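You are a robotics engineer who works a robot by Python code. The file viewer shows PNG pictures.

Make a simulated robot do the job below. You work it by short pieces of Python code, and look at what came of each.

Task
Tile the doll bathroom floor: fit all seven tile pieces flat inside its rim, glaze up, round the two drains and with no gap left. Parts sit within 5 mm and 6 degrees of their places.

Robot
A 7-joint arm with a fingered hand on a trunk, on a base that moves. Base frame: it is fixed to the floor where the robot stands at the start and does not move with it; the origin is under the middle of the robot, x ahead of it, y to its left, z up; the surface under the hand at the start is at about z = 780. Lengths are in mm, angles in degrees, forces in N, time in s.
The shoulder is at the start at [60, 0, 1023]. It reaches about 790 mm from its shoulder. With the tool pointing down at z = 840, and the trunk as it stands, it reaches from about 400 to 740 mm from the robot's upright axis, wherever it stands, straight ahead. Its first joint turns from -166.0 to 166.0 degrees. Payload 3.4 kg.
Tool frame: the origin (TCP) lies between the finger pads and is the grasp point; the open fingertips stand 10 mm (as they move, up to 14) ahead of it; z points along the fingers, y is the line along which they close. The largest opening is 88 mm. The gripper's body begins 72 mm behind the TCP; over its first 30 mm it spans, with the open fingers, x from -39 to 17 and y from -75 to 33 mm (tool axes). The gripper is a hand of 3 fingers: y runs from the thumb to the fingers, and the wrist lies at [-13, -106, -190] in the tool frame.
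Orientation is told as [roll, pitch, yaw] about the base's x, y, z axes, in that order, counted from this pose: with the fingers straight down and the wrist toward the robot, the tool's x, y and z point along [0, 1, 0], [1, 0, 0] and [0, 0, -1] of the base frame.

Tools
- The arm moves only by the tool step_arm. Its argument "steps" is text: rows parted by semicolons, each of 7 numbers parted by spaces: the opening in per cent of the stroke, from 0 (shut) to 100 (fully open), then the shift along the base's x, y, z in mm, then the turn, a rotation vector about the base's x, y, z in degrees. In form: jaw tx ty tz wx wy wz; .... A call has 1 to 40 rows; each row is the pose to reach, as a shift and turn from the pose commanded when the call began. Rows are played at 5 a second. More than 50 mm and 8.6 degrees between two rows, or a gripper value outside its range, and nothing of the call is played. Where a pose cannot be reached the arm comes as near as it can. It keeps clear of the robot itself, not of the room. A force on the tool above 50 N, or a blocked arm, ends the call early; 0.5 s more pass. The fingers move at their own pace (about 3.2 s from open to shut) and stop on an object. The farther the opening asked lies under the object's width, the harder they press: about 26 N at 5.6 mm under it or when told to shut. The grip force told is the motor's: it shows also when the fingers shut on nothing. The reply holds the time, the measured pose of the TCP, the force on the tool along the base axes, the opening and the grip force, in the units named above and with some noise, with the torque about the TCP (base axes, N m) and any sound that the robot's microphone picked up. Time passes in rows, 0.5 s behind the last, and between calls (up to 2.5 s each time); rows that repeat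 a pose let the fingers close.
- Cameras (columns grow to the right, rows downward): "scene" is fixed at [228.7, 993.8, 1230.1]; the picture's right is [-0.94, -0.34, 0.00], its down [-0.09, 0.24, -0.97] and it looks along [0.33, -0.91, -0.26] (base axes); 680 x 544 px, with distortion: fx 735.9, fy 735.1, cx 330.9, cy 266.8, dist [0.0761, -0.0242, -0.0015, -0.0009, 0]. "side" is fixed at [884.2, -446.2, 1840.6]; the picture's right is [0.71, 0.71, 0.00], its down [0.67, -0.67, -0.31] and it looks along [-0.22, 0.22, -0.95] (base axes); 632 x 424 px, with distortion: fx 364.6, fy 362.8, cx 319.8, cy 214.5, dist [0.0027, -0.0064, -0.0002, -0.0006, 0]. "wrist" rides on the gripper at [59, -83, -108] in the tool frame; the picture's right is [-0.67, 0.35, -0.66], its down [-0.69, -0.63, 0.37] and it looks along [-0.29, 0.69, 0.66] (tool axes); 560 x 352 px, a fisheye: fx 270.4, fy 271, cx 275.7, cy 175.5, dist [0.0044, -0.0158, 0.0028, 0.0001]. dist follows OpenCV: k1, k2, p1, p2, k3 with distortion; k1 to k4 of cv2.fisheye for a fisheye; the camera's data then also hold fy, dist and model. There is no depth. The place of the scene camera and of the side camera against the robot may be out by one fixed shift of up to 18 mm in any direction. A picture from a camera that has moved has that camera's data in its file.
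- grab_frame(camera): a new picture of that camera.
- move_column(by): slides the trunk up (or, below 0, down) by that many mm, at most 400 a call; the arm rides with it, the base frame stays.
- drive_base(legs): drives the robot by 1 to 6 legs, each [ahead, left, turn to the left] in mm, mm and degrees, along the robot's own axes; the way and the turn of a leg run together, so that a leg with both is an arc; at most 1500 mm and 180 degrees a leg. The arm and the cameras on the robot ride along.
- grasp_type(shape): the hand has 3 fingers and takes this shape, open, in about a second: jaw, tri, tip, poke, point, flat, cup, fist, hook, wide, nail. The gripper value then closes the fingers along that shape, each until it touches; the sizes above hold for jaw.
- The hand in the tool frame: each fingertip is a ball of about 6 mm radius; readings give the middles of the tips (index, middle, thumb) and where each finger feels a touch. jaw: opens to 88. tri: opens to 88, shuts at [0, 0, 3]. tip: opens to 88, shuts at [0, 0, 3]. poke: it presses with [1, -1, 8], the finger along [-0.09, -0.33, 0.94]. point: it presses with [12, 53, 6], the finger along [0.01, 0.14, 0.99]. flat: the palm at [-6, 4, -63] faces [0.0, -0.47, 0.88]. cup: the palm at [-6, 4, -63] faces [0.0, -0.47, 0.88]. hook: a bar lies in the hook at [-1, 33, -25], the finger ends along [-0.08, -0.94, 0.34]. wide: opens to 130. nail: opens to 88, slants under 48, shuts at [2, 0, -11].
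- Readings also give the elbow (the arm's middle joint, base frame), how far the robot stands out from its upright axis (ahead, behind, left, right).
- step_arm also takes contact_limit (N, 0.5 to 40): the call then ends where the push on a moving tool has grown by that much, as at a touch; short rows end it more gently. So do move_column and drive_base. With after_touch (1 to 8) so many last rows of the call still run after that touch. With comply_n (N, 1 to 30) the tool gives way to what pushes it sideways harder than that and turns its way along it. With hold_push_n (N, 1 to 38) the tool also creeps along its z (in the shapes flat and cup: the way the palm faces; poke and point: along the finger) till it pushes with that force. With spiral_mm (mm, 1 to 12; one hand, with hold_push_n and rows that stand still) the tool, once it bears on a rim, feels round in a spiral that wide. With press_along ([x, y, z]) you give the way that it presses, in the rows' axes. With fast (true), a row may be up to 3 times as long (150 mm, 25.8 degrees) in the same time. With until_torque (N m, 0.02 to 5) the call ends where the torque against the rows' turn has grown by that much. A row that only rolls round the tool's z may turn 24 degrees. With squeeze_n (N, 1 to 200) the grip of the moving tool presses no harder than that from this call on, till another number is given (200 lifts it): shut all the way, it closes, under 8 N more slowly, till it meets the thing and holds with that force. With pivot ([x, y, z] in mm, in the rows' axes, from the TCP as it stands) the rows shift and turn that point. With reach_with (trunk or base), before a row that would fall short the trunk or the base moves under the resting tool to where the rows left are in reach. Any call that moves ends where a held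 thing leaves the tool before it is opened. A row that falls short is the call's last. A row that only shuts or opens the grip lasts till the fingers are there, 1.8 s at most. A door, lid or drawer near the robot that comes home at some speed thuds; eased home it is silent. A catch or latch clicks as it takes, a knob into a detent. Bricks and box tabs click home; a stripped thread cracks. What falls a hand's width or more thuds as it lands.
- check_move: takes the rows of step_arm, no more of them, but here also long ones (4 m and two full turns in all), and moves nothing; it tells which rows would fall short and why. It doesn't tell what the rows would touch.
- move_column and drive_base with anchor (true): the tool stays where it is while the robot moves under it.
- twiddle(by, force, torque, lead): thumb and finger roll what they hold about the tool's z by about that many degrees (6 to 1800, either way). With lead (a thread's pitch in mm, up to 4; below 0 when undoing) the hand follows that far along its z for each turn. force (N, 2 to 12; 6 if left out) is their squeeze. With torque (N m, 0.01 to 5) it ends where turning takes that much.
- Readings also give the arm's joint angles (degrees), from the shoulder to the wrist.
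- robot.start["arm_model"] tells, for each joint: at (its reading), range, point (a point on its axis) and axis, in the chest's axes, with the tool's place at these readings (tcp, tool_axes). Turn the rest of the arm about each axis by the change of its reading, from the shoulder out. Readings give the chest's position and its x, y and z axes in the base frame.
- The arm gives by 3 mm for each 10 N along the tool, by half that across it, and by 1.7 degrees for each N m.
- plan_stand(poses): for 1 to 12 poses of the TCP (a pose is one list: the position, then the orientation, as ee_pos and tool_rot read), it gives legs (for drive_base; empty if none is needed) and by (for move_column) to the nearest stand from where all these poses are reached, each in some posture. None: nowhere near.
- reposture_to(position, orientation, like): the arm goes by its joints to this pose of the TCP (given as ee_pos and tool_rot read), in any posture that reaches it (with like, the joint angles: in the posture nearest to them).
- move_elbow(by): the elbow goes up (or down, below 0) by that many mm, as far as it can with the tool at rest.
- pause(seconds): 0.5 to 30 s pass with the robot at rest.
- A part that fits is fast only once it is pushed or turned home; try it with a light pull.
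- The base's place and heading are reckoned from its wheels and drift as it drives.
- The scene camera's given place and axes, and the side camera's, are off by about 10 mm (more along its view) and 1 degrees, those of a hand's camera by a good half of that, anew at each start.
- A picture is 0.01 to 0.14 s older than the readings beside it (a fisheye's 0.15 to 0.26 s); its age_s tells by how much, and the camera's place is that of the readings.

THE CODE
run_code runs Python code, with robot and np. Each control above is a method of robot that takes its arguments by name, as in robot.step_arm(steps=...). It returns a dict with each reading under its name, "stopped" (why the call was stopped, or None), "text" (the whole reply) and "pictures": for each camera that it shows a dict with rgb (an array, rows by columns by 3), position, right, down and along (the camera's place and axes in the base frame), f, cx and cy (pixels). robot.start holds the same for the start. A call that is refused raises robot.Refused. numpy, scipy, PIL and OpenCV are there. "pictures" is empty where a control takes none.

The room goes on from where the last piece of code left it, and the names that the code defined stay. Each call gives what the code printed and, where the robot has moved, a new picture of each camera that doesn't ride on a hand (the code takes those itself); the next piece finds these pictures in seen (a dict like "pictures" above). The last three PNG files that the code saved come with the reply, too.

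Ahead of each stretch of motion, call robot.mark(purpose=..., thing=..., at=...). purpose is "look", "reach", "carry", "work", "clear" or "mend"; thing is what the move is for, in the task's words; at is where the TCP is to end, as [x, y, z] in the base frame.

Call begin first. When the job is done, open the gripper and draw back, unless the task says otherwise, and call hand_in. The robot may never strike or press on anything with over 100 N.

Request:
begin()

```text
The code runs in /workdir/runs/start0.
clock: 0.0
ee_pos: [377.8, -139.9, 1092.0]
tool_rot: [0.0, -0.1, 0.0]
contact_force: [-0.9, 0.0, -0.1]
torque: [-0.01, -0.02, 0.0]
grip_width: 87.9
grip_force: 0.0
shape: jaw
fingertips: [[4.6, 48.4, 1.9], [-9.6, 50.6, 2.9], [0.3, -49.8, 0.9]]
joint angles: [24.4, -18.9, -9.0, 114.6, 20.6, 54.1, -41.3]
elbow: [10.5, 17.8, 1279.6]
trunk travel left (down, up): [-496.0, 94.0]
robot x, y, heading: [1.9, 1.4, 0.0]
stands out: [441.0, 245.0, 240.0, 237.0]
chest position: [-2.2, 1.7, 1022.0]
chest axes: [[1.0, 0.0, 0.0007], [0.0, 1.0, -0.0004], [-0.0007, 0.0004, 1.0]]
at 0 s; pictures: scene, side
```

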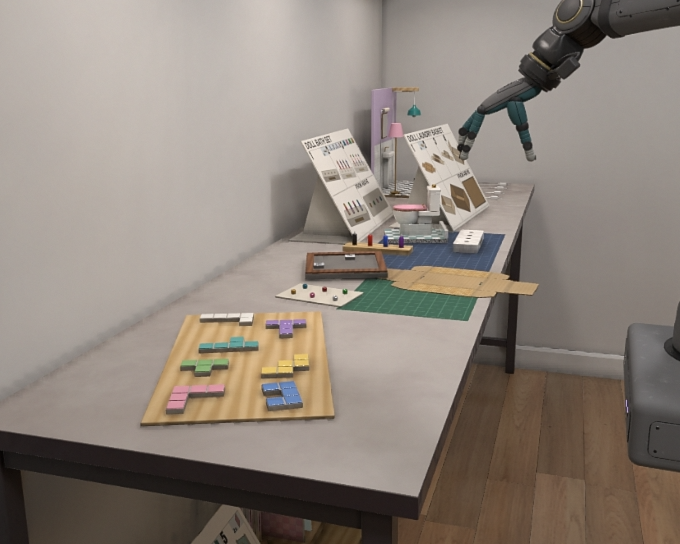

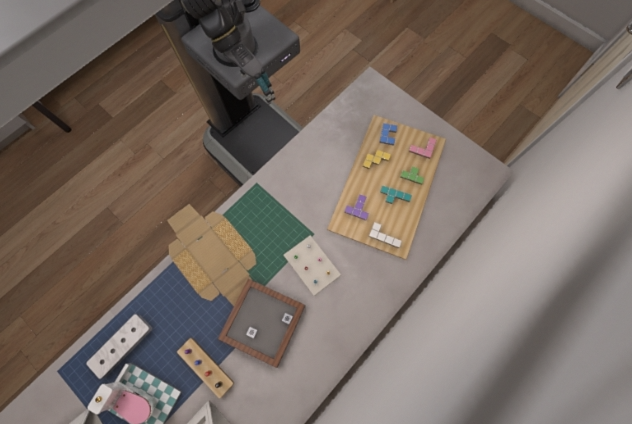

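```python
import cv2, os
from PIL import Image
print(robot.start.keys())
print({k:v for k,v in robot.start.items() if k not in('pictures',)})
for c,p in robot.start['pictures'].items():
    print(c,{k:v for k,v in p.items() if k!='rgb'})
def crop(rgb,x0,y0,x1,y1,s,name):
    im=cv2.resize(rgb[y0:y1,x0:x1],None,fx=s,fy=s,interpolation=cv2.INTER_CUBIC)
    Image.fromarray(im).save(name)
P=robot.start['pictures']
crop(P['side']['rgb'],310,100,470,270,6,'a.png')
crop(P['side']['rgb'],200,260,330,380,8,'b.png')
w=robot.grab_frame(camera='wrist')
print(w.keys())
print({k:v for k,v in w['pictures']['wrist'].items() if k!='rgb'})
Image.fromarray(w['pictures']['wrist']['rgb']).save('c.png')
```

```text
dict_keys(['stopped', 'text', 'clock', 'ee_pos', 'tool_rot', 'contact_force', 'torque', 'grip_width', 'grip_force', 'shape', 'fingertips', 'joint angles', 'elbow', 'trunk travel left (down, up)', 'robot x, y, heading', 'stands out', 'chest position', 'chest axes', 'pictures', 'arm_model'])
{'stopped': None, 'text': 'clock: 0.0\nee_pos: [377.8, -139.9, 1092.0]\ntool_rot: [0.0, -0.1, 0.0]\ncontact_force: [-0.9, 0.0, -0.1]\ntorque: [-0.01, -0.02, 0.0]\ngrip_width: 87.9\ngrip_force: 0.0\nshape: jaw\nfingertips: [[4.6, 48.4, 1.9], [-9.6, 50.6, 2.9], [0.3, -49.8, 0.9]]\njoint angles: [24.4, -18.9, -9.0, 114.6, 20.6, 54.1, -41.3]\nelbow: [10.5, 17.8, 1279.6]\ntrunk travel left (down, up): [-496.0, 94.0]\nrobot x, y, heading: [1.9, 1.4, 0.0]\nstands out: [441.0, 245.0, 240.0, 237.0]\nchest position: [-2.2, 1.7, 1022.0]\nchest axes: [[1.0, 0.0, 0.0007], [0.0, 1.0, -0.0004], [-0.0007, 0.0004, 1.0]]', 'clock': 0.0, 'ee_pos': [377.8, -139.9, 1092.0], 'tool_rot': [0.0, -0.1, 0.0], 'contact_force': [-0.9, 0.0, -0.1], 'torque': [-0.01, -0.02, 0.0], 'grip_width': 87.9, 'grip_force': 0.0, 'shape':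 'jaw', 'fingertips': [[4.6, 48.4, 1.9], [-9.6, 50.6, 2.9], [0.3, -49.8, 0.9]], 'joint angles': [24.4, -18.9, -9.0, 114.6, 20.6, 54.1, -41.3], 'elbow': [10.5, 17.8, 1279.6], 'trunk travel left (down, up)': [-496.0, 94.0], 'robot x, y, heading': [1.9, 1.4, 0.0], 'stands out': [441.0, 245.0, 240.0, 237.0], 'chest position': [-2.2, 1.7, 1022.0], 'chest axes': [[1.0, 0.0, 0.0007], [0.0, 1.0, -0.0004], [-0.0007, 0.0004, 1.0]], 'arm_model': {'at': [24.36, -18.94, -8.96, 114.62, 20.61, 54.08, -41.29], 'range': [[-164.0, 164.0], [-84.0, 118.0], [-147.0, 147.0], [2.0, 147.0], [-164.0, 164.0], [-115.0, 115.0], [-172.0, 172.0]], 'point': [[60.6, -0.3, -153.2], [60.7, -0.4, 0.3], [37.7, 10.0, 74.2], [10.9, 16.3, 257.6], [96.2, -40.2, 281.4], [273.3, -153.2, 259.6], [315.4, -153.3, 203.6]], 'axis': [[-0.0007, 0.0004, -1.0], [0.4124, 0.911, 0.0001], [-0.2951, 0.1335, 0.9461], [0.5416, 0.8391, 0.0505], [0.8385, -0.535, -0.1033], [0.528, 0.7508, 0.3969], [0.6011, -0.0003, -0.7992]], 'slides': [False, False, False, False, False, False, False], 'tcp': [379.1, -140.6, 69.7], 'tool_axes': [[0.0009, 1.0, 0.0003], [1.0, -0.0009, -0.0009], [-0.0009, 0.0003, -1.0]]}}
scene {'position': array([ 228.7,  993.8, 1230.1]), 'right': array([-0.9408, -0.339 ,  0.    ]), 'down': array([-0.0878,  0.2437, -0.9659]), 'along': array([ 0.3274, -0.9087, -0.2591]), 'f': 735.9, 'cx': 330.9, 'cy': 266.8, 'fy': 735.1, 'dist': array([ 0.0761, -0.0242, -0.0015, -0.0009,  0.    ]), 'model': 'radial', 'age_s': 0.017}
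wrist {'position': array([ 295.3,  -81.2, 1200.3]), 'right': array([ 0.3462, -0.6708,  0.6558]), 'down': array([-0.6303, -0.6841, -0.3669]), 'along': array([ 0.6948, -0.2863, -0.6597]), 'f': 270.4, 'cx': 275.7, 'cy': 175.5, 'fy': 271.0, 'dist': array([ 0.0044, -0.0158,  0.0028,  0.0001]), 'model': 'fisheye', 'age_s': 0.172}
side {'position': array([ 884.2, -446.2, 1840.6]), 'right': array([0.7086, 0.7056, 0.    ]), 'down': array([ 0.6709, -0.6738, -0.3098]), 'along': array([-0.2186,  0.2195, -0.9508]), 'f': 364.6, 'cx': 319.8, 'cy': 214.5, 'fy': 362.8, 'dist': array([ 0.0027, -0.0064, -0.0002, -0.0006,  0.    ]), 'model': 'radial', 'age_s': 0.044}
dict_keys(['stopped', 'text', 'taken', 'pictures'])
{'position': array([ 295.3,  -81.2, 1200.3]), 'right': array([ 0.3462, -0.6708,  0.6558]), 'down': array([-0.6303, -0.6841, -0.3669]), 'along': array([ 0.6948, -0.2863, -0.6597]), 'f': 270.4, 'cx': 275.7, 'cy': 175.5, 'fy': 271.0, 'dist': array([ 0.0044, -0.0158,  0.0028,  0.0001]), 'model': 'fisheye', 'age_s': 0.172}
at 0 s; pictures: a.png, b.png, c.png
```

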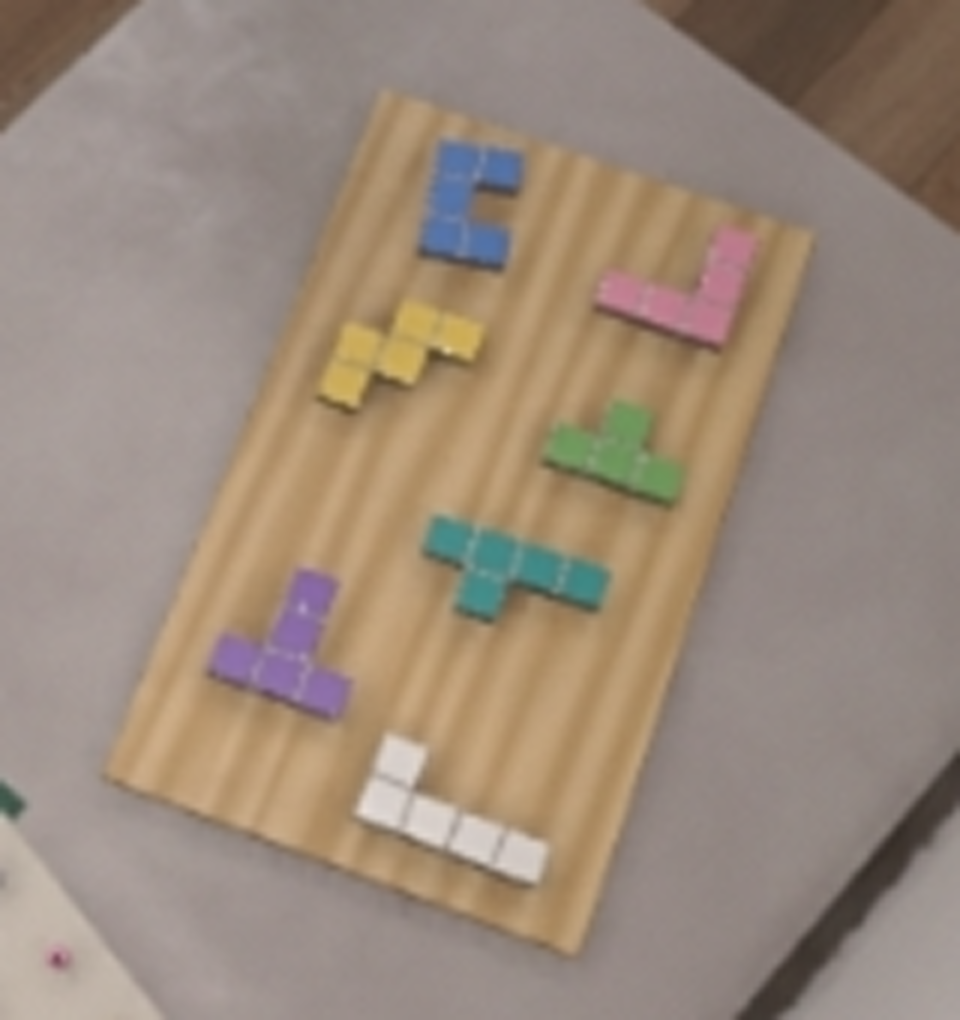

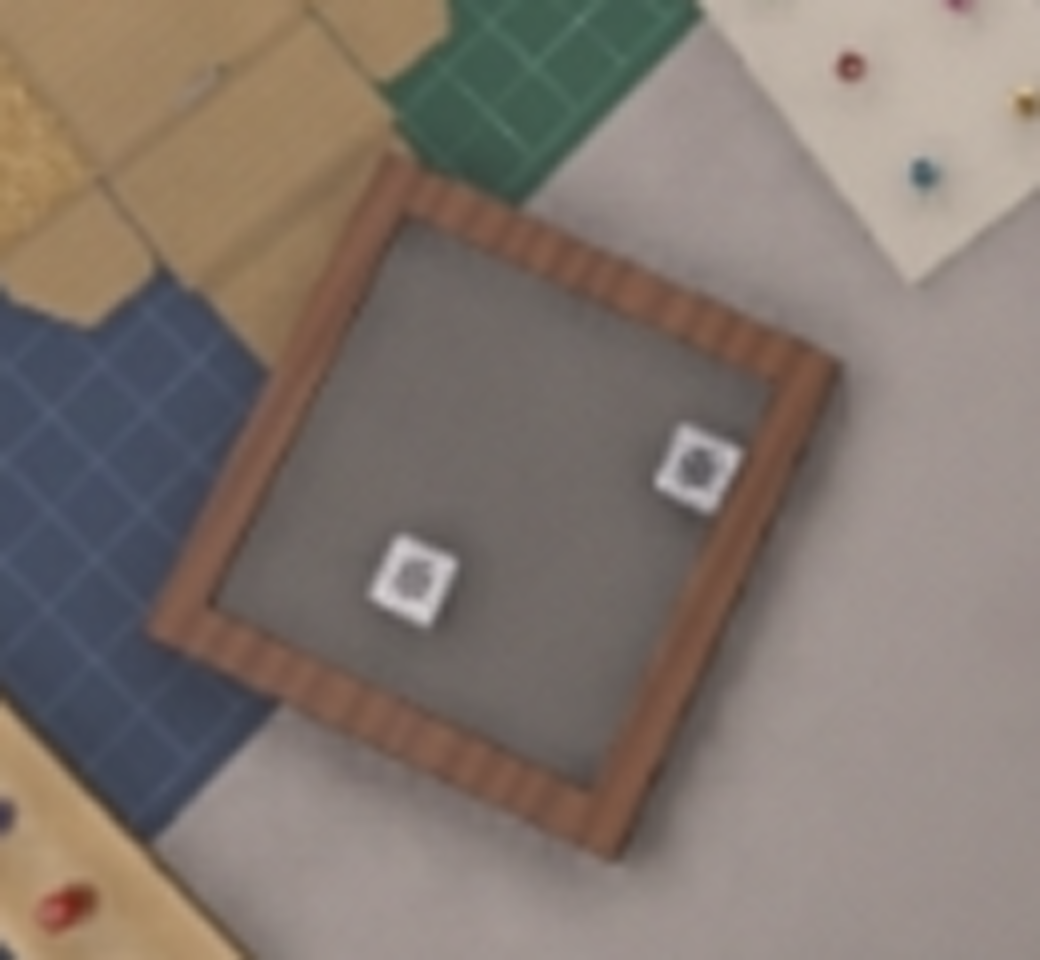

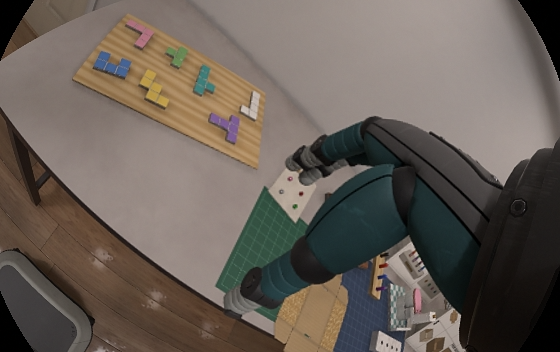

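```python
def grab(cam,n=6):
    ps=[robot.grab_frame(camera=cam)['pictures'][cam] for i in range(n)]
    p=dict(ps[-1]); p['rgb']=np.mean([q['rgb'].astype(np.float32) for q in ps],0)
    for k in ('position','right','down','along'): p[k]=np.mean([q[k] for q in ps],0)
    return p
def proj(p,X):
    X=np.asarray(X,float); d=X-p['position']
    x=d@p['right']; y=d@p['down']; z=d@p['along']
    k=p['dist']
    if p['model']=='fisheye':
        r=np.hypot(x,y); th=np.arctan2(r,z)
        td=th*(1+k[0]*th**2+k[1]*th**4+k[2]*th**6+k[3]*th**8)
        s=td/np.maximum(r,1e-9); u=x*s; v=y*s
    else:
        a=x/z;b=y/z;r2=a*a+b*b
        q=1+k[0]*r2+k[1]*r2*r2+k[4]*r2**3
        u=a*q+2*k[2]*a*b+k[3]*(r2+2*a*a); v=b*q+k[2]*(r2+2*b*b)+2*k[3]*a*b
    return np.stack([u*p['f']+p['cx'],v*p['fy']+p['cy']],-1)
def ray(p,uv):
    uv=np.asarray(uv,float).reshape(-1,1,2)
    K=np.array([[p['f'],0,p['cx']],[0,p['fy'],p['cy']],[0,0,1]])
    if p['model']=='fisheye':
        u=(uv[:,0,0]-p['cx'])/p['f']; v=(uv[:,0,1]-p['cy'])/p['fy']; td=np.hypot(u,v); th=td.copy(); k=p['dist']
        for i in range(20): th=td/(1+k[0]*th**2+k[1]*th**4+k[2]*th**6+k[3]*th**8)
        s=np.sin(th)/np.maximum(td,1e-9)
        c=np.stack([u*s,v*s,np.cos(th)],-1)
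    else:
        n=cv2.undistortPoints(uv,K,np.array(p['dist'])).reshape(-1,2)
        c=np.c_[n,np.ones(len(n))]
    d=c@np.array([p['right'],p['down'],p['along']])
    return d/np.linalg.norm(d,axis=1,keepdims=True)
def onz(p,uv,z):
    d=ray(p,uv); t=(z-p['position'][2])/d[:,2]
    return p['position']+d*t[:,None]
def ortho(p,x0,x1,y0,y1,z,s,name=None,grid=20):
    # picture: up = +x, left = +y
    xs=x1-(np.arange(int((x1-x0)*s))+.5)/s; ys=y1-(np.arange(int((y1-y0)*s))+.5)/s
    Y,X=np.meshgrid(ys,xs)
    uv=proj(p,np.stack([X,Y,np.full_like(X,z)],-1)).astype(np.float32)
    im=cv2.remap(np.asarray(p['rgb'],np.float32),uv[...,0],uv[...,1],cv2.INTER_CUBIC)
    im=np.clip(im,0,255).astype(np.uint8)
    if grid:
        for x in np.arange(np.ceil(x0/grid)*grid,x1,grid):
            r=int((x1-x)*s); cv2.line(im,(0,r),(8,r),(255,255,0),1); cv2.putText(im,str(int(x)),(10,r+4),0,0.4,(255,255,0),1)
        for y in np.arange(np.ceil(y0/grid)*grid,y1,grid):
            c=int((y1-y)*s); cv2.line(im,(c,0),(c,8),(255,255,0),1); cv2.putText(im,str(int(y)),(c-12,20),0,0.4,(255,255,0),1)
    if name: Image.fromarray(im).save(name)
    return im
def save(im,name): Image.fromarray(np.clip(im,0,255).astype(np.uint8)).save(name)
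def crop(rgb,x0,y0,x1,y1,s,name=None):
    im=np.clip(cv2.resize(np.asarray(rgb,np.float32)[y0:y1,x0:x1],None,fx=s,fy=s,interpolation=cv2.INTER_CUBIC),0,255).astype(np.uint8)
    if name: save(im,name)
    return im
S0=grab('side',12); C0=grab('scene',12); W0=grab('wrist',12)
print(onz(S0,[[376,115],[446,138],[406,259],[327,229],[263,323]],785))
ortho(S0,440,860,-320,460,790,1.6,'a.png',50)
ortho(C0,440,860,-320,460,790,1.6,'b.png',50)
ortho(W0,440,860,-320,460,790,1.6,'c.png',50)
print(robot.grab_frame(camera='side')['text'])
```

```text
[[ 526.61436231  179.2780484   785.        ]
 [ 747.46617183  276.08060168  785.        ]
 [ 917.61779761 -121.97662655  785.        ]
 [ 689.3504583  -219.88146038  785.        ]
 [ 754.39113077 -539.07929259  785.        ]]
taken
at 0 s; pictures: a.png, b.png, c.png
```

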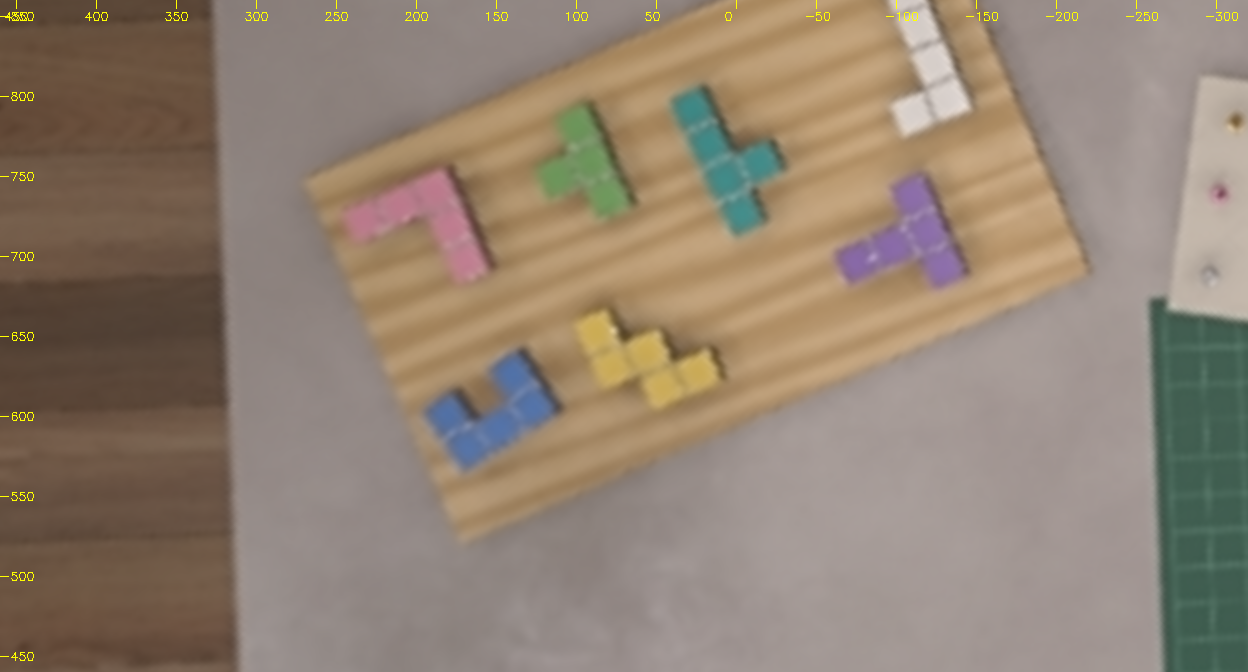

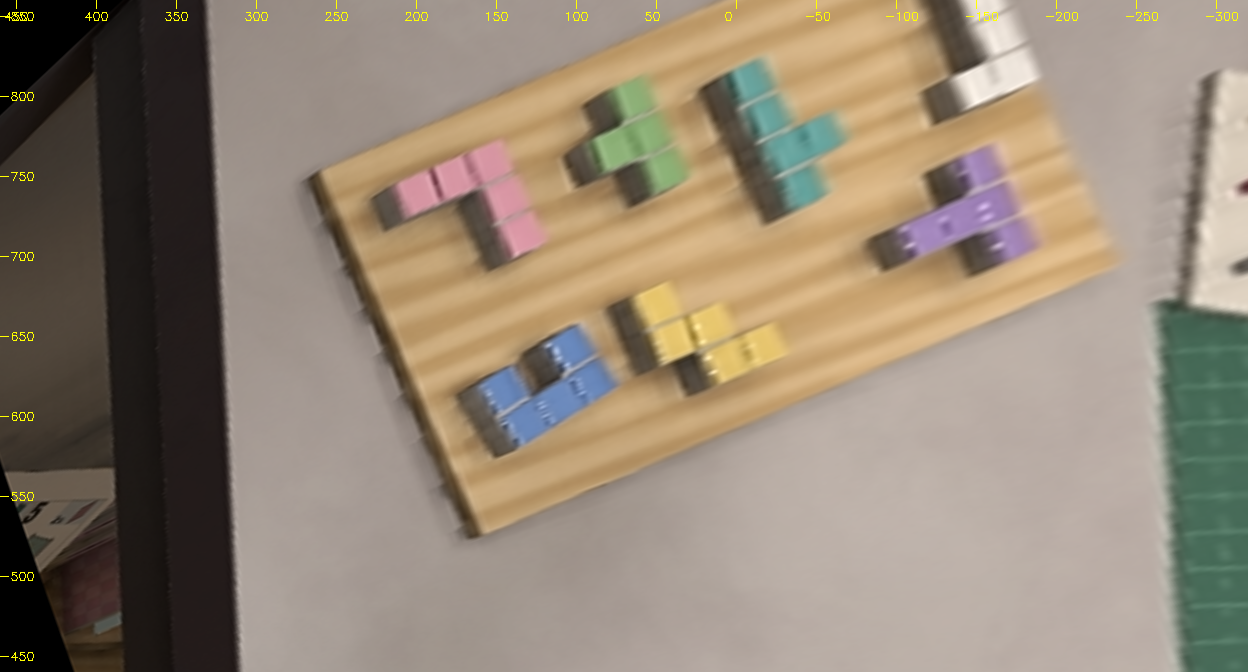

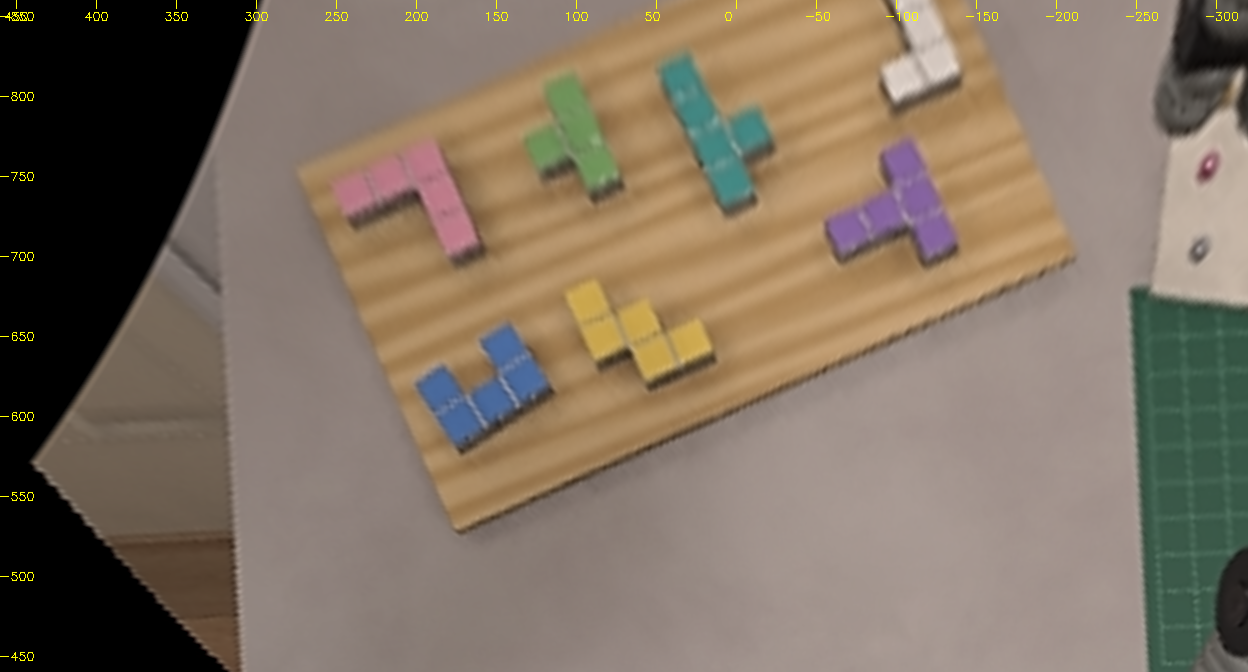

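```python
ortho(S0,-100,1100,-900,500,780,0.9,'a.png',100)
a=ortho(S0,620,900,-680,-400,795,3,None,20)
save(a,'b.png')
save(np.vstack([crop(C0['rgb'],280,230,420,300,8),crop(C0['rgb'],150,305,290,420,8)]),'c.png')
```

```text
at 0 s; pictures: a.png, b.png, c.png
```

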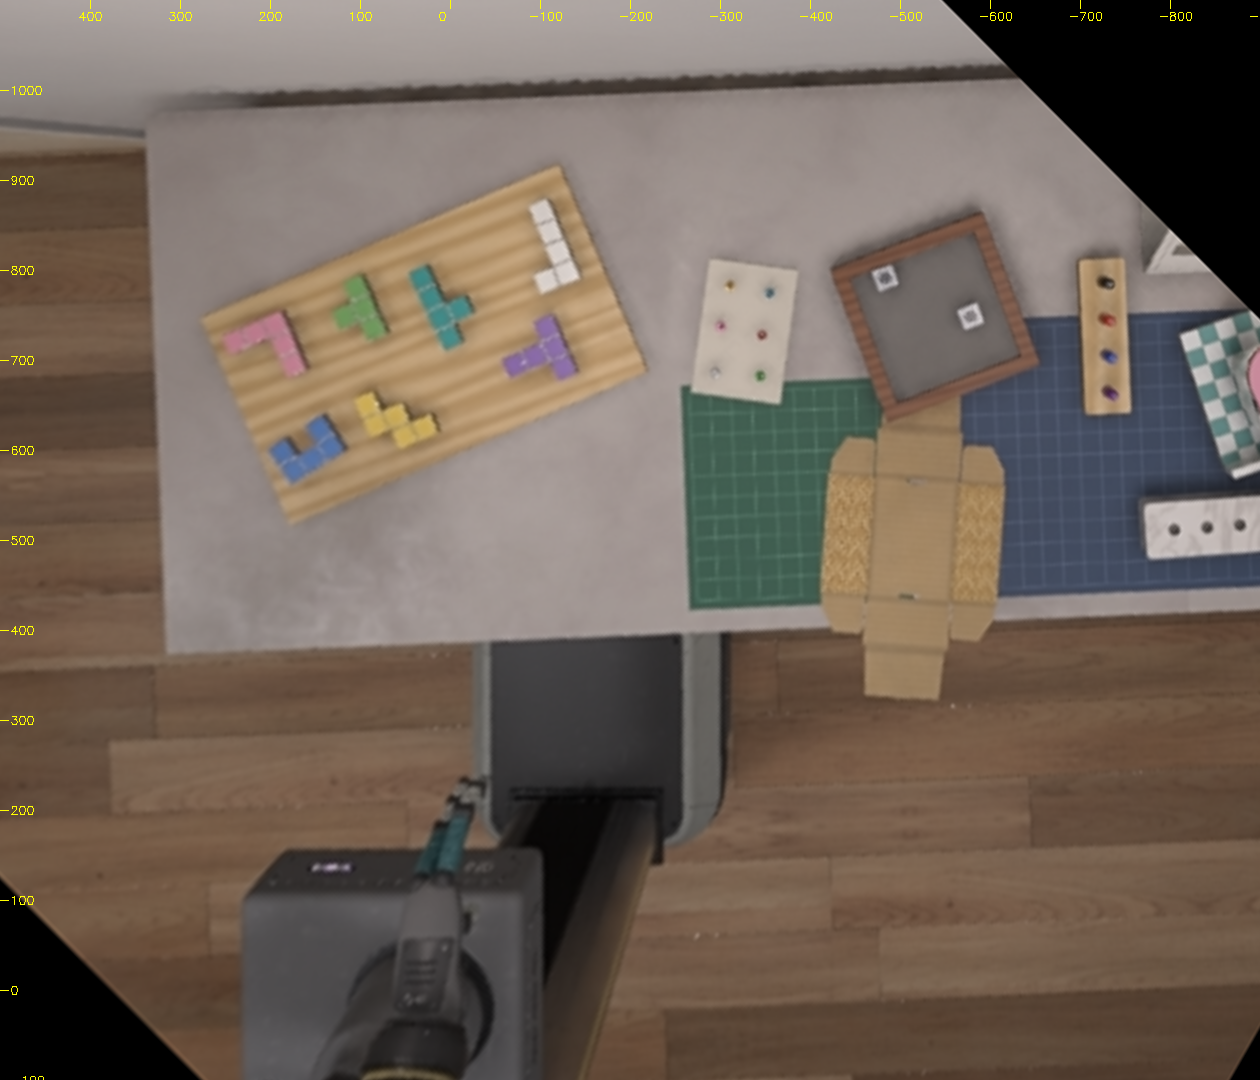

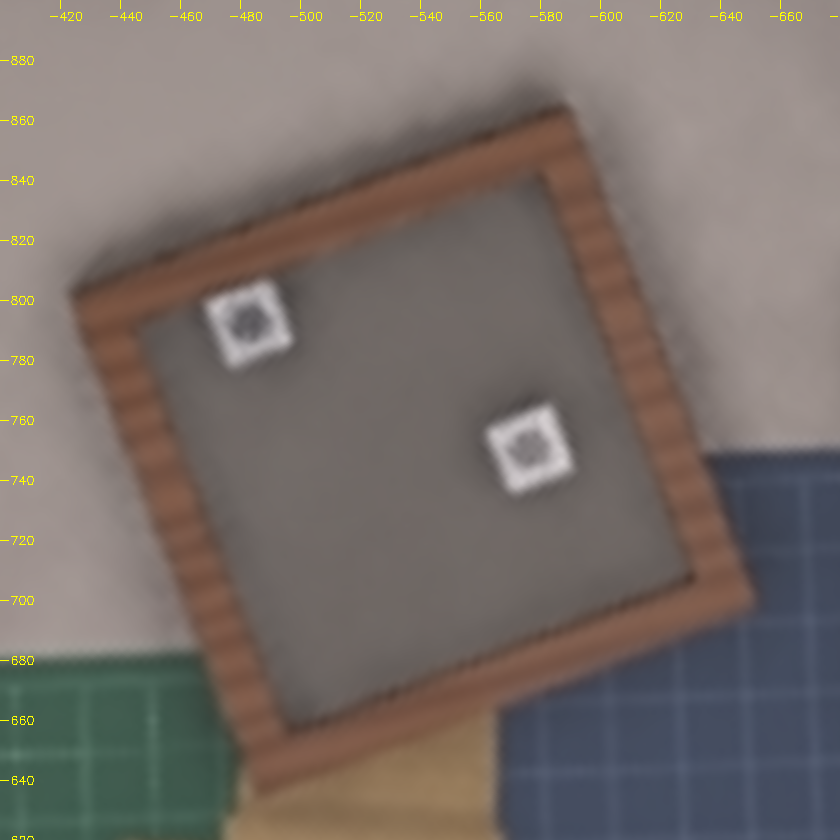

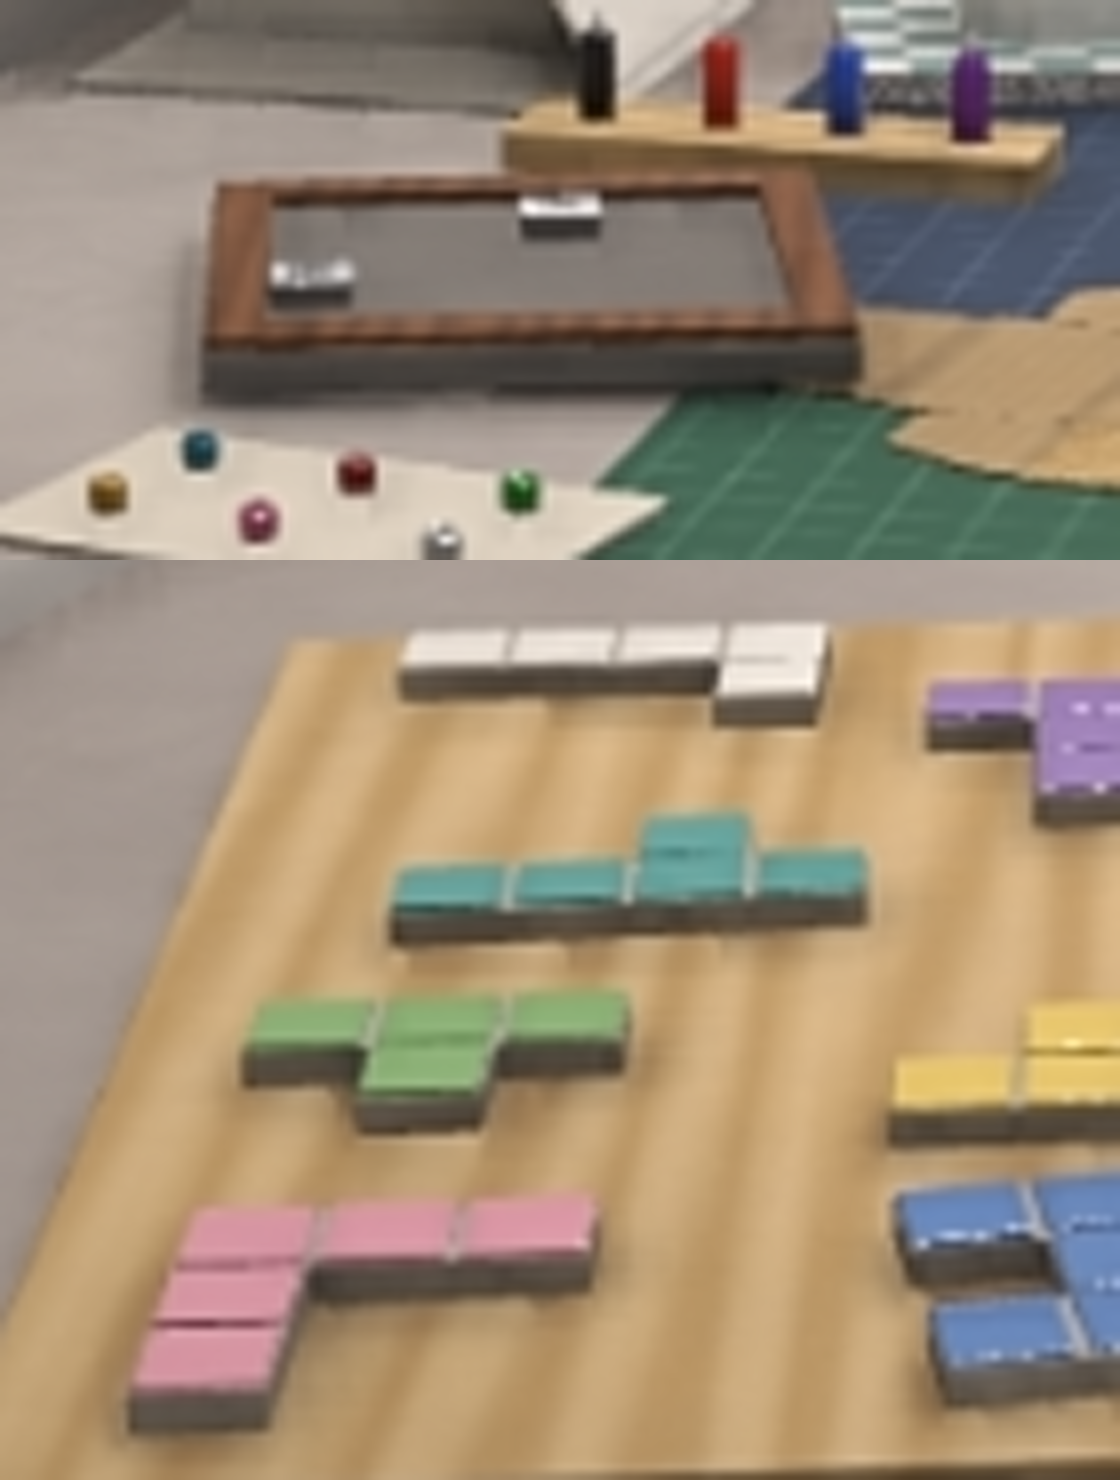

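```python
PC={'blue':[(0,0),(1,0),(1,1),(1,2),(0,2)],'yellow':[(0,0),(1,0),(1,1),(2,1),(2,2)],'pink':[(0,0),(0,1),(0,2),(1,2),(2,2)],
'green':[(0,1),(1,1),(2,1),(1,0)],'teal':[(0,0),(1,0),(2,0),(3,0),(2,1)],'purple':[(0,2),(1,2),(2,2),(1,0),(1,1)],'white':[(0,1),(1,1),(2,1),(3,1),(3,0)]}
def rotk(c,k):
    r,q=c
    for i in range(k%4): r,q=-q,r   # CCW seen from above
    return (r,q)
free={(r,c) for r in range(6) for c in range(6)}-{(0,1),(3,4)}
sols=[]
def solve(free,left,cur):
    if not free: sols.append(dict(cur)); return
    t=min(free)
    for n in left:
        for k in range(4):
            cs=[rotk(c,k) for c in PC[n]]; m=min(cs)
            cs=[(a-m[0]+t[0],b-m[1]+t[1]) for a,b in cs]
            if all(c in free for c in cs):
                cur[n]=(k,cs); solve(free-set(cs),[l for l in left if l!=n],cur); del cur[n]
solve(free,list(PC),{})
print(len(sols))
L={'blue':'U','yellow':'W','pink':'V','green':'t','teal':'Y','purple':'T','white':'L'}
for s in sols:
    g=[['#']*6 for i in range(6)]
    for n,(k,cs) in s.items():
        for r,c in cs: g[r][c]=L[n]
    print('\n'.join(' '.join(r) for r in g)); print({n:v[0] for n,v in s.items()}); print()
crop(W0['rgb'],60,0,280,180,5,'a.png')
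crop(C0['rgb'],130,295,350,435,5,'b.png')
crop(C0['rgb'],440,0,680,180,4,'c.png')
```

```text
1
Y # t T T T
Y t t t T L
Y Y W W T L
Y W W V # L
U W U V L L
U U U V V V
{'teal': 0, 'green': 3, 'purple': 1, 'white': 0, 'yellow': 3, 'pink': 2, 'blue': 0}
at 0 s; pictures: a.png, b.png, c.png
```

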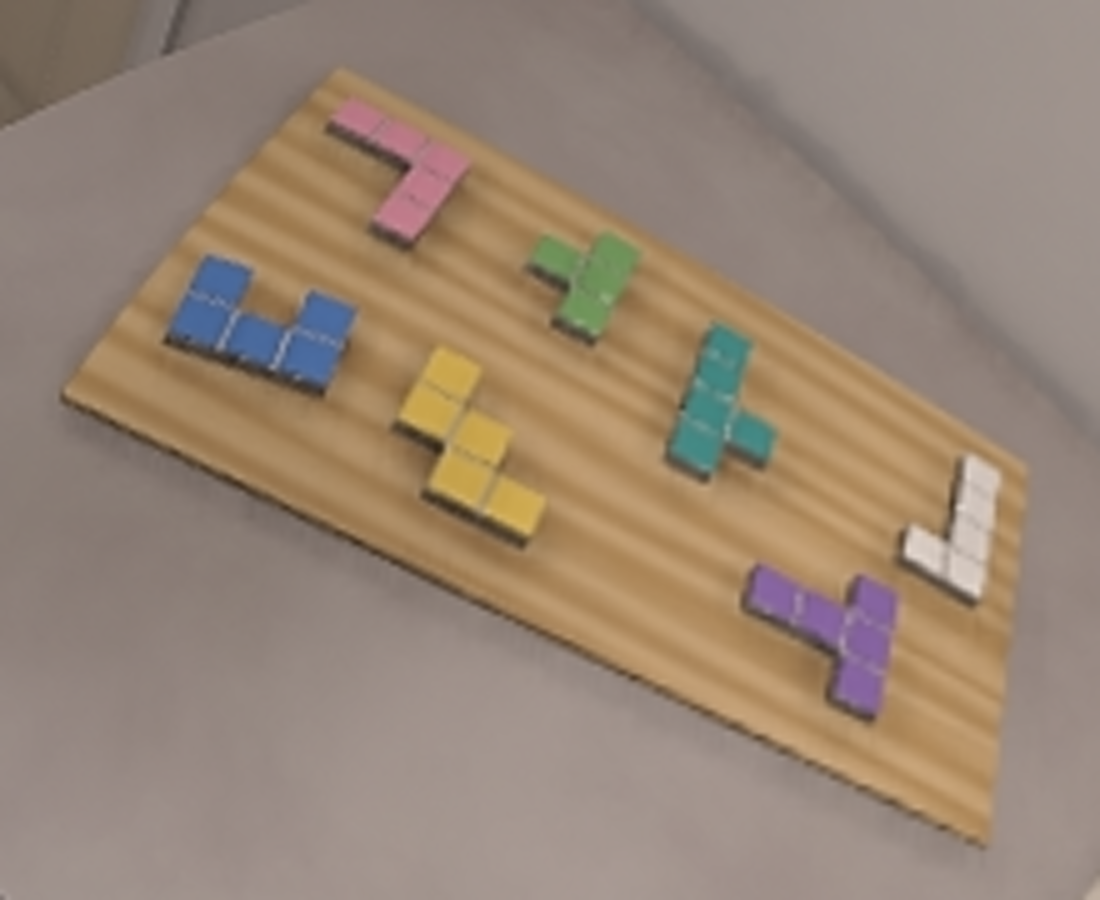

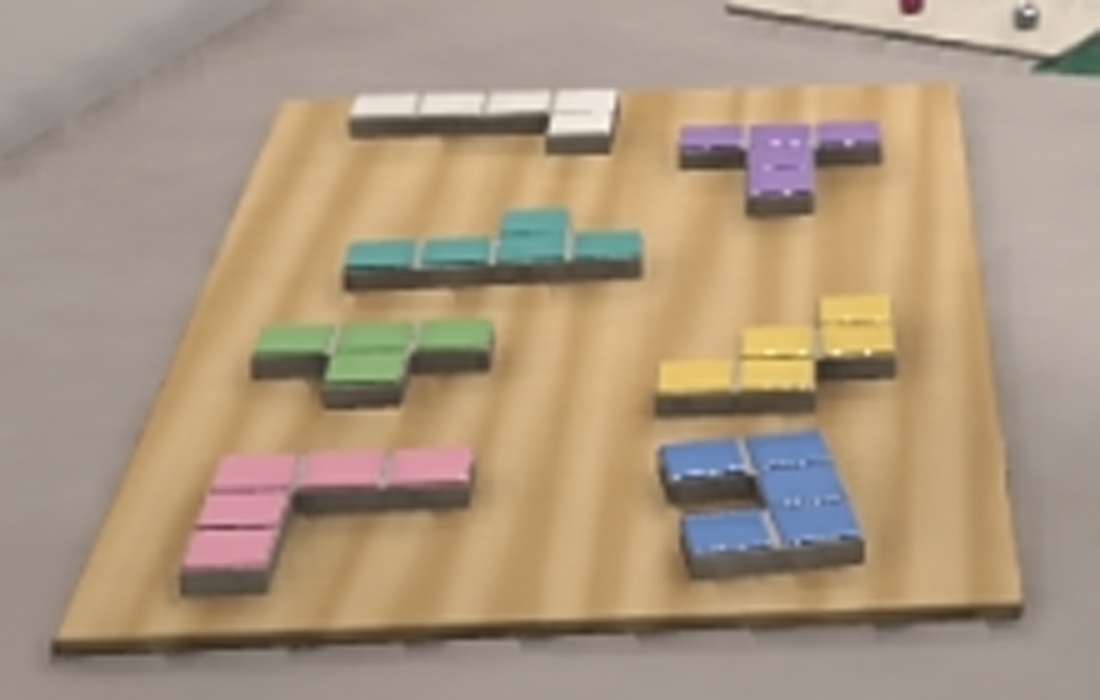

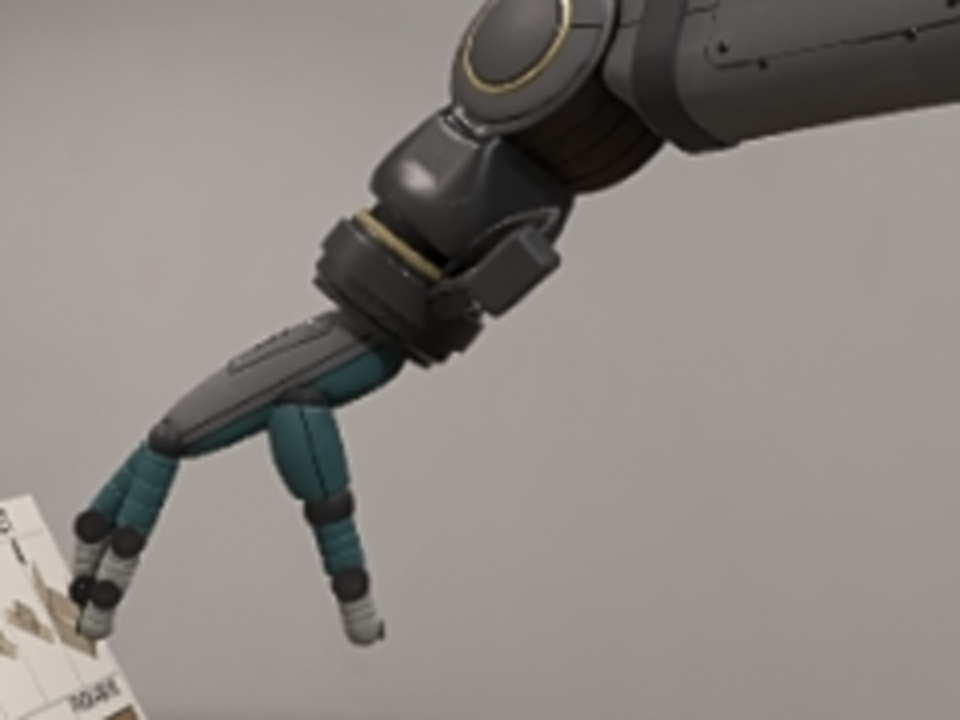

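```python
crop(C0['rgb'],560,300,680,490,5,'a.png')
crop(S0['rgb'],150,0,340,200,5,'b.png')
crop(np.clip(C0['rgb']*1.8,0,255),0,300,680,544,2,'c.png')
```

```text
at 0 s; pictures: a.png, b.png, c.png
```

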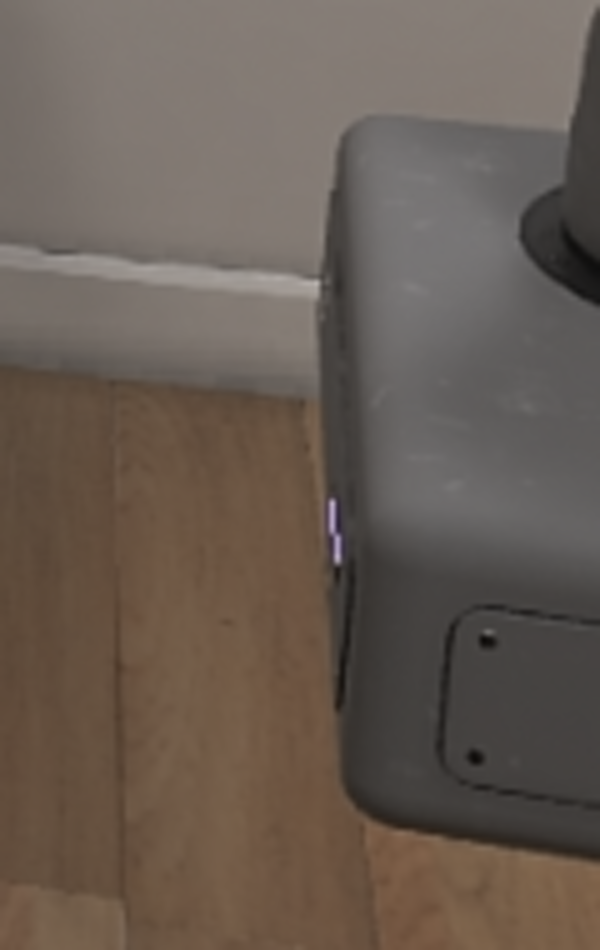

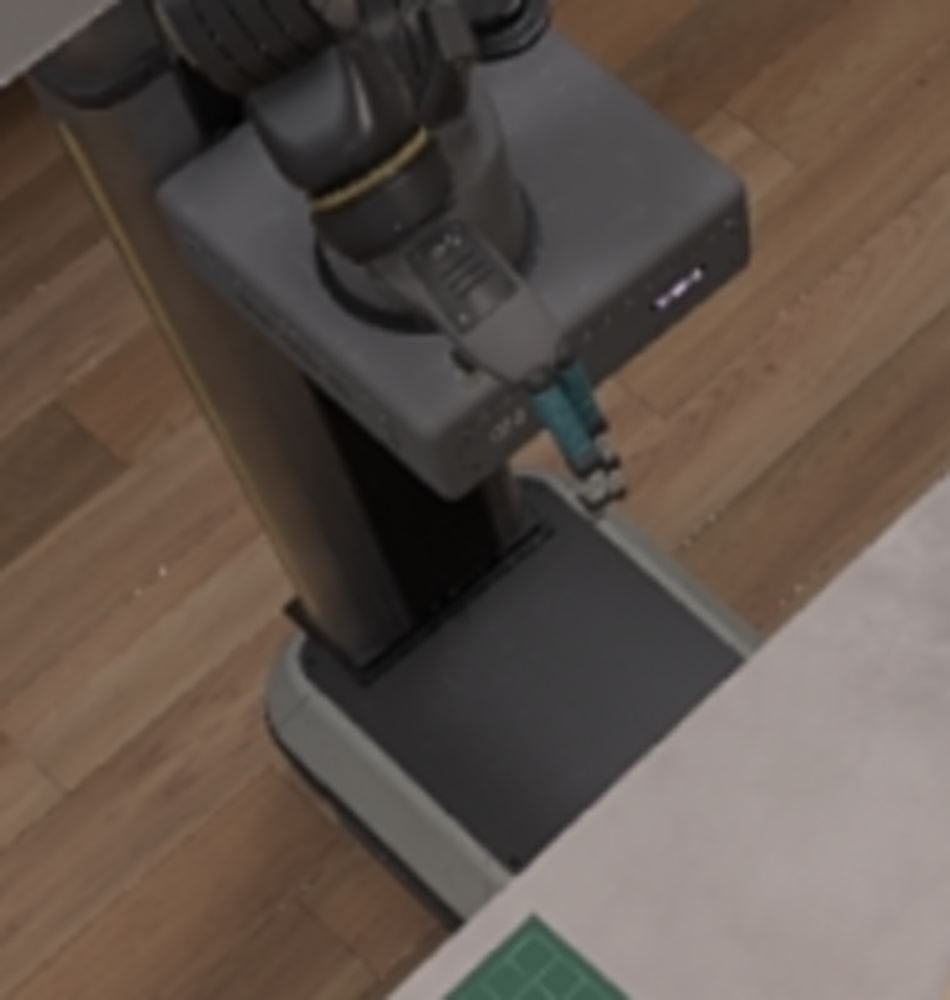

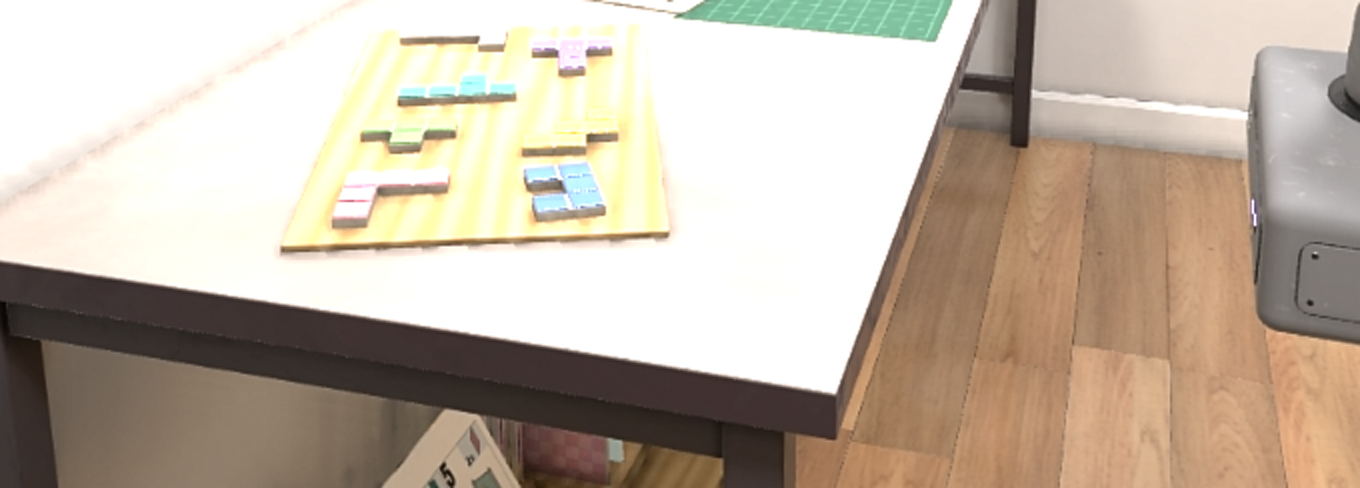

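```python
def tri(obs):
    A=np.zeros((3,3));b=np.zeros(3);ds=[]
    for p,uv in obs:
        d=ray(p,uv)[0];M=np.eye(3)-np.outer(d,d);A+=M;b+=M@p['position'];ds.append((M,p['position']))
    X=np.linalg.solve(A,b); return X.round(1),[round(float(np.linalg.norm(M@(X-o))),1) for M,o in ds]
print('box top front left',tri([(C0,[560+365/5,300+540/5]),(S0,[150+738/5,185/5])]))
print('box bot front left',tri([(C0,[560+350/5,300+810/5]),(S0,[150+750/5,262/5])]))
print('led',tri([(C0,[560+335/5,300+532/5]),(S0,[150+678/5,290/5])]))
print('table corner',tri([(C0,[418,497]),(S0,[370,67])]))
print('board c',tri([(C0,[130+1022/5,295+605/5]),(S0,[310+383/6,100+88/6]),(W0,[60+62/5,394/5])]))
print('board c',tri([(C0,[130+52/5,295+642/5]),(S0,[310+815/6,100+232/6]),(W0,[60+338/5,68/5])]))
print('board c',tri([(C0,[130+953/5,295+85/5]),(S0,[310+103/6,100+775/6]),(W0,[60+988/5,845/5])]))
print('board c',tri([(C0,[130+283/5,295+102/5]),(S0,[310+578/6,100+955/6]),(W0,[60+1028/5,466/5])]))
print('frame c',tri([(C0,[280+857/8,230+333/8]),(S0,[200+388/8,260+152/8])]),tri([(C0,[280+204/8,230+343/8]),(S0,[200+840/8,260+362/8])]))
print('frame c',tri([(C0,[280+808/8,230+168/8]),(S0,[200+148/8,260+630/8])]),tri([(C0,[280+218/8,230+183/8]),(S0,[200+615/8,260+860/8])]))
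print('flap',tri([(C0,[534,295]),(S0,[190,205])]))
print('far leg bottom',onz(C0,[[514,373]],0))
for z in (100,200,300): print(z,'shelf',onz(C0,[[422,512],[473,365]],z).round(0),'base front',onz(W0,[[20,251],[60,287],[90,320]],z).round(0),'base side',onz(S0,[[150+270/5,720/5],[150+460/5,915/5],[150+755/5,640/5]],z).round(0))
save(crop(np.clip(W0['rgb']*1.8,0,255),0,80,280,352,3),'a.png')
for poses in ([[820,-124,795,0,0,-68]],[[718,175,795,0,0,112]],[[755,100,795,0,0,112]],[[760,-600,805,0,0,-70]],[[815,-530,805,0,0,20]],[[790,-515,805,0,0,-70]],
   [[600,150,795,0,0,30],[690,-530,805,0,0,20],[760,0,795,0,0,-68],[750,-490,805,0,0,-70]]):
    r=robot.plan_stand(poses=poses); print(poses,r['text'])
```

```text
box top front left (array([168.6, 170. , 866.8]), [2.2, 2.2])
box bot front left (array([169.2, 171.7, 799.7]), [1.7, 1.7])
led (array([174.3, 100.6, 834.3]), [2.5, 2.5])
table corner (array([380. , 306.6, 788.5]), [2.1, 2.1])
board c (array([523.3, 169.2, 795.2]), [2.4, 0.8, 1.8])
board c (array([748.5, 268.4, 793.4]), [1.1, 1.2, 0.9])
board c (array([ 690.6, -217.7,  795.7]), [4.8, 4.6, 6.9])
board c (array([ 915.7, -120.2,  794.9]), [4.9, 5.0, 6.9])
frame c (array([ 636.7, -486.5,  807.8]), [3.4, 3.4]) (array([ 801.3, -424.9,  806.2]), [3.1, 3.1])
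frame c (array([ 698.7, -649.7,  810.6]), [4.7, 4.7]) (array([ 862.7, -588.7,  807.2]), [3.6, 3.6])
flap (array([ 332.1, -463.2,  791.4]), [7.9, 7.9])
far leg bottom [[  481.58954874 -1965.49956175     0.        ]]
100 shelf [[  585.  -704.   100.]
 [  621. -1750.   100.]] base front [[ 240.  169.  100.]
 [ 254.  -32.  100.]
 [ 229. -191.  100.]] base side [[-237. -199.  100.]
 [  78. -206.  100.]
 [  60.  236.  100.]]
200 shelf [[  554.  -554.   200.]
 [  586. -1507.   200.]] base front [[ 245.  146.  200.]
 [ 258.  -37.  200.]
 [ 235. -181.  200.]] base side [[-173. -213.  200.]
 [ 124. -220.  200.]
 [ 108.  197.  200.]]
300 shelf [[  522.  -403.   300.]
 [  552. -1264.   300.]] base front [[ 250.  123.  300.]
 [ 261.  -41.  300.]
 [ 241. -171.  300.]] base side [[-108. -227.  300.]
 [ 171. -234.  300.]
 [ 155.  158.  300.]]
[[820, -124, 795, 0, 0, -68]] legs: [[300.0, 0.0, 0.0]]
by: -200.0
[[718, 175, 795, 0, 0, 112]] legs: [[300.0, 0.0, 0.0]]
by: -200.0
[[755, 100, 795, 0, 0, 112]] legs: [[375.0, -75.0, 0.0]]
by: -200.0
[[760, -600, 805, 0, 0, -70]] legs: [[300.0, -300.0, 0.0]]
by: -200.0
[[815, -530, 805, 0, 0, 20]] legs: [[375.0, -300.0, 0.0]]
by: -200.0
[[790, -515, 805, 0, 0, -70]] legs: [[300.0, -225.0, 0.0]]
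by: -200.0
[[600, 150, 795, 0, 0, 30], [690, -530, 805, 0, 0, 20], [760, 0, 795, 0, 0, -68], [750, -490, 805, 0, 0, -70]] legs: [[375.0, -225.0, 0.0]]
by: -200.0
at 0 s; pictures: scene, side, a.png
```

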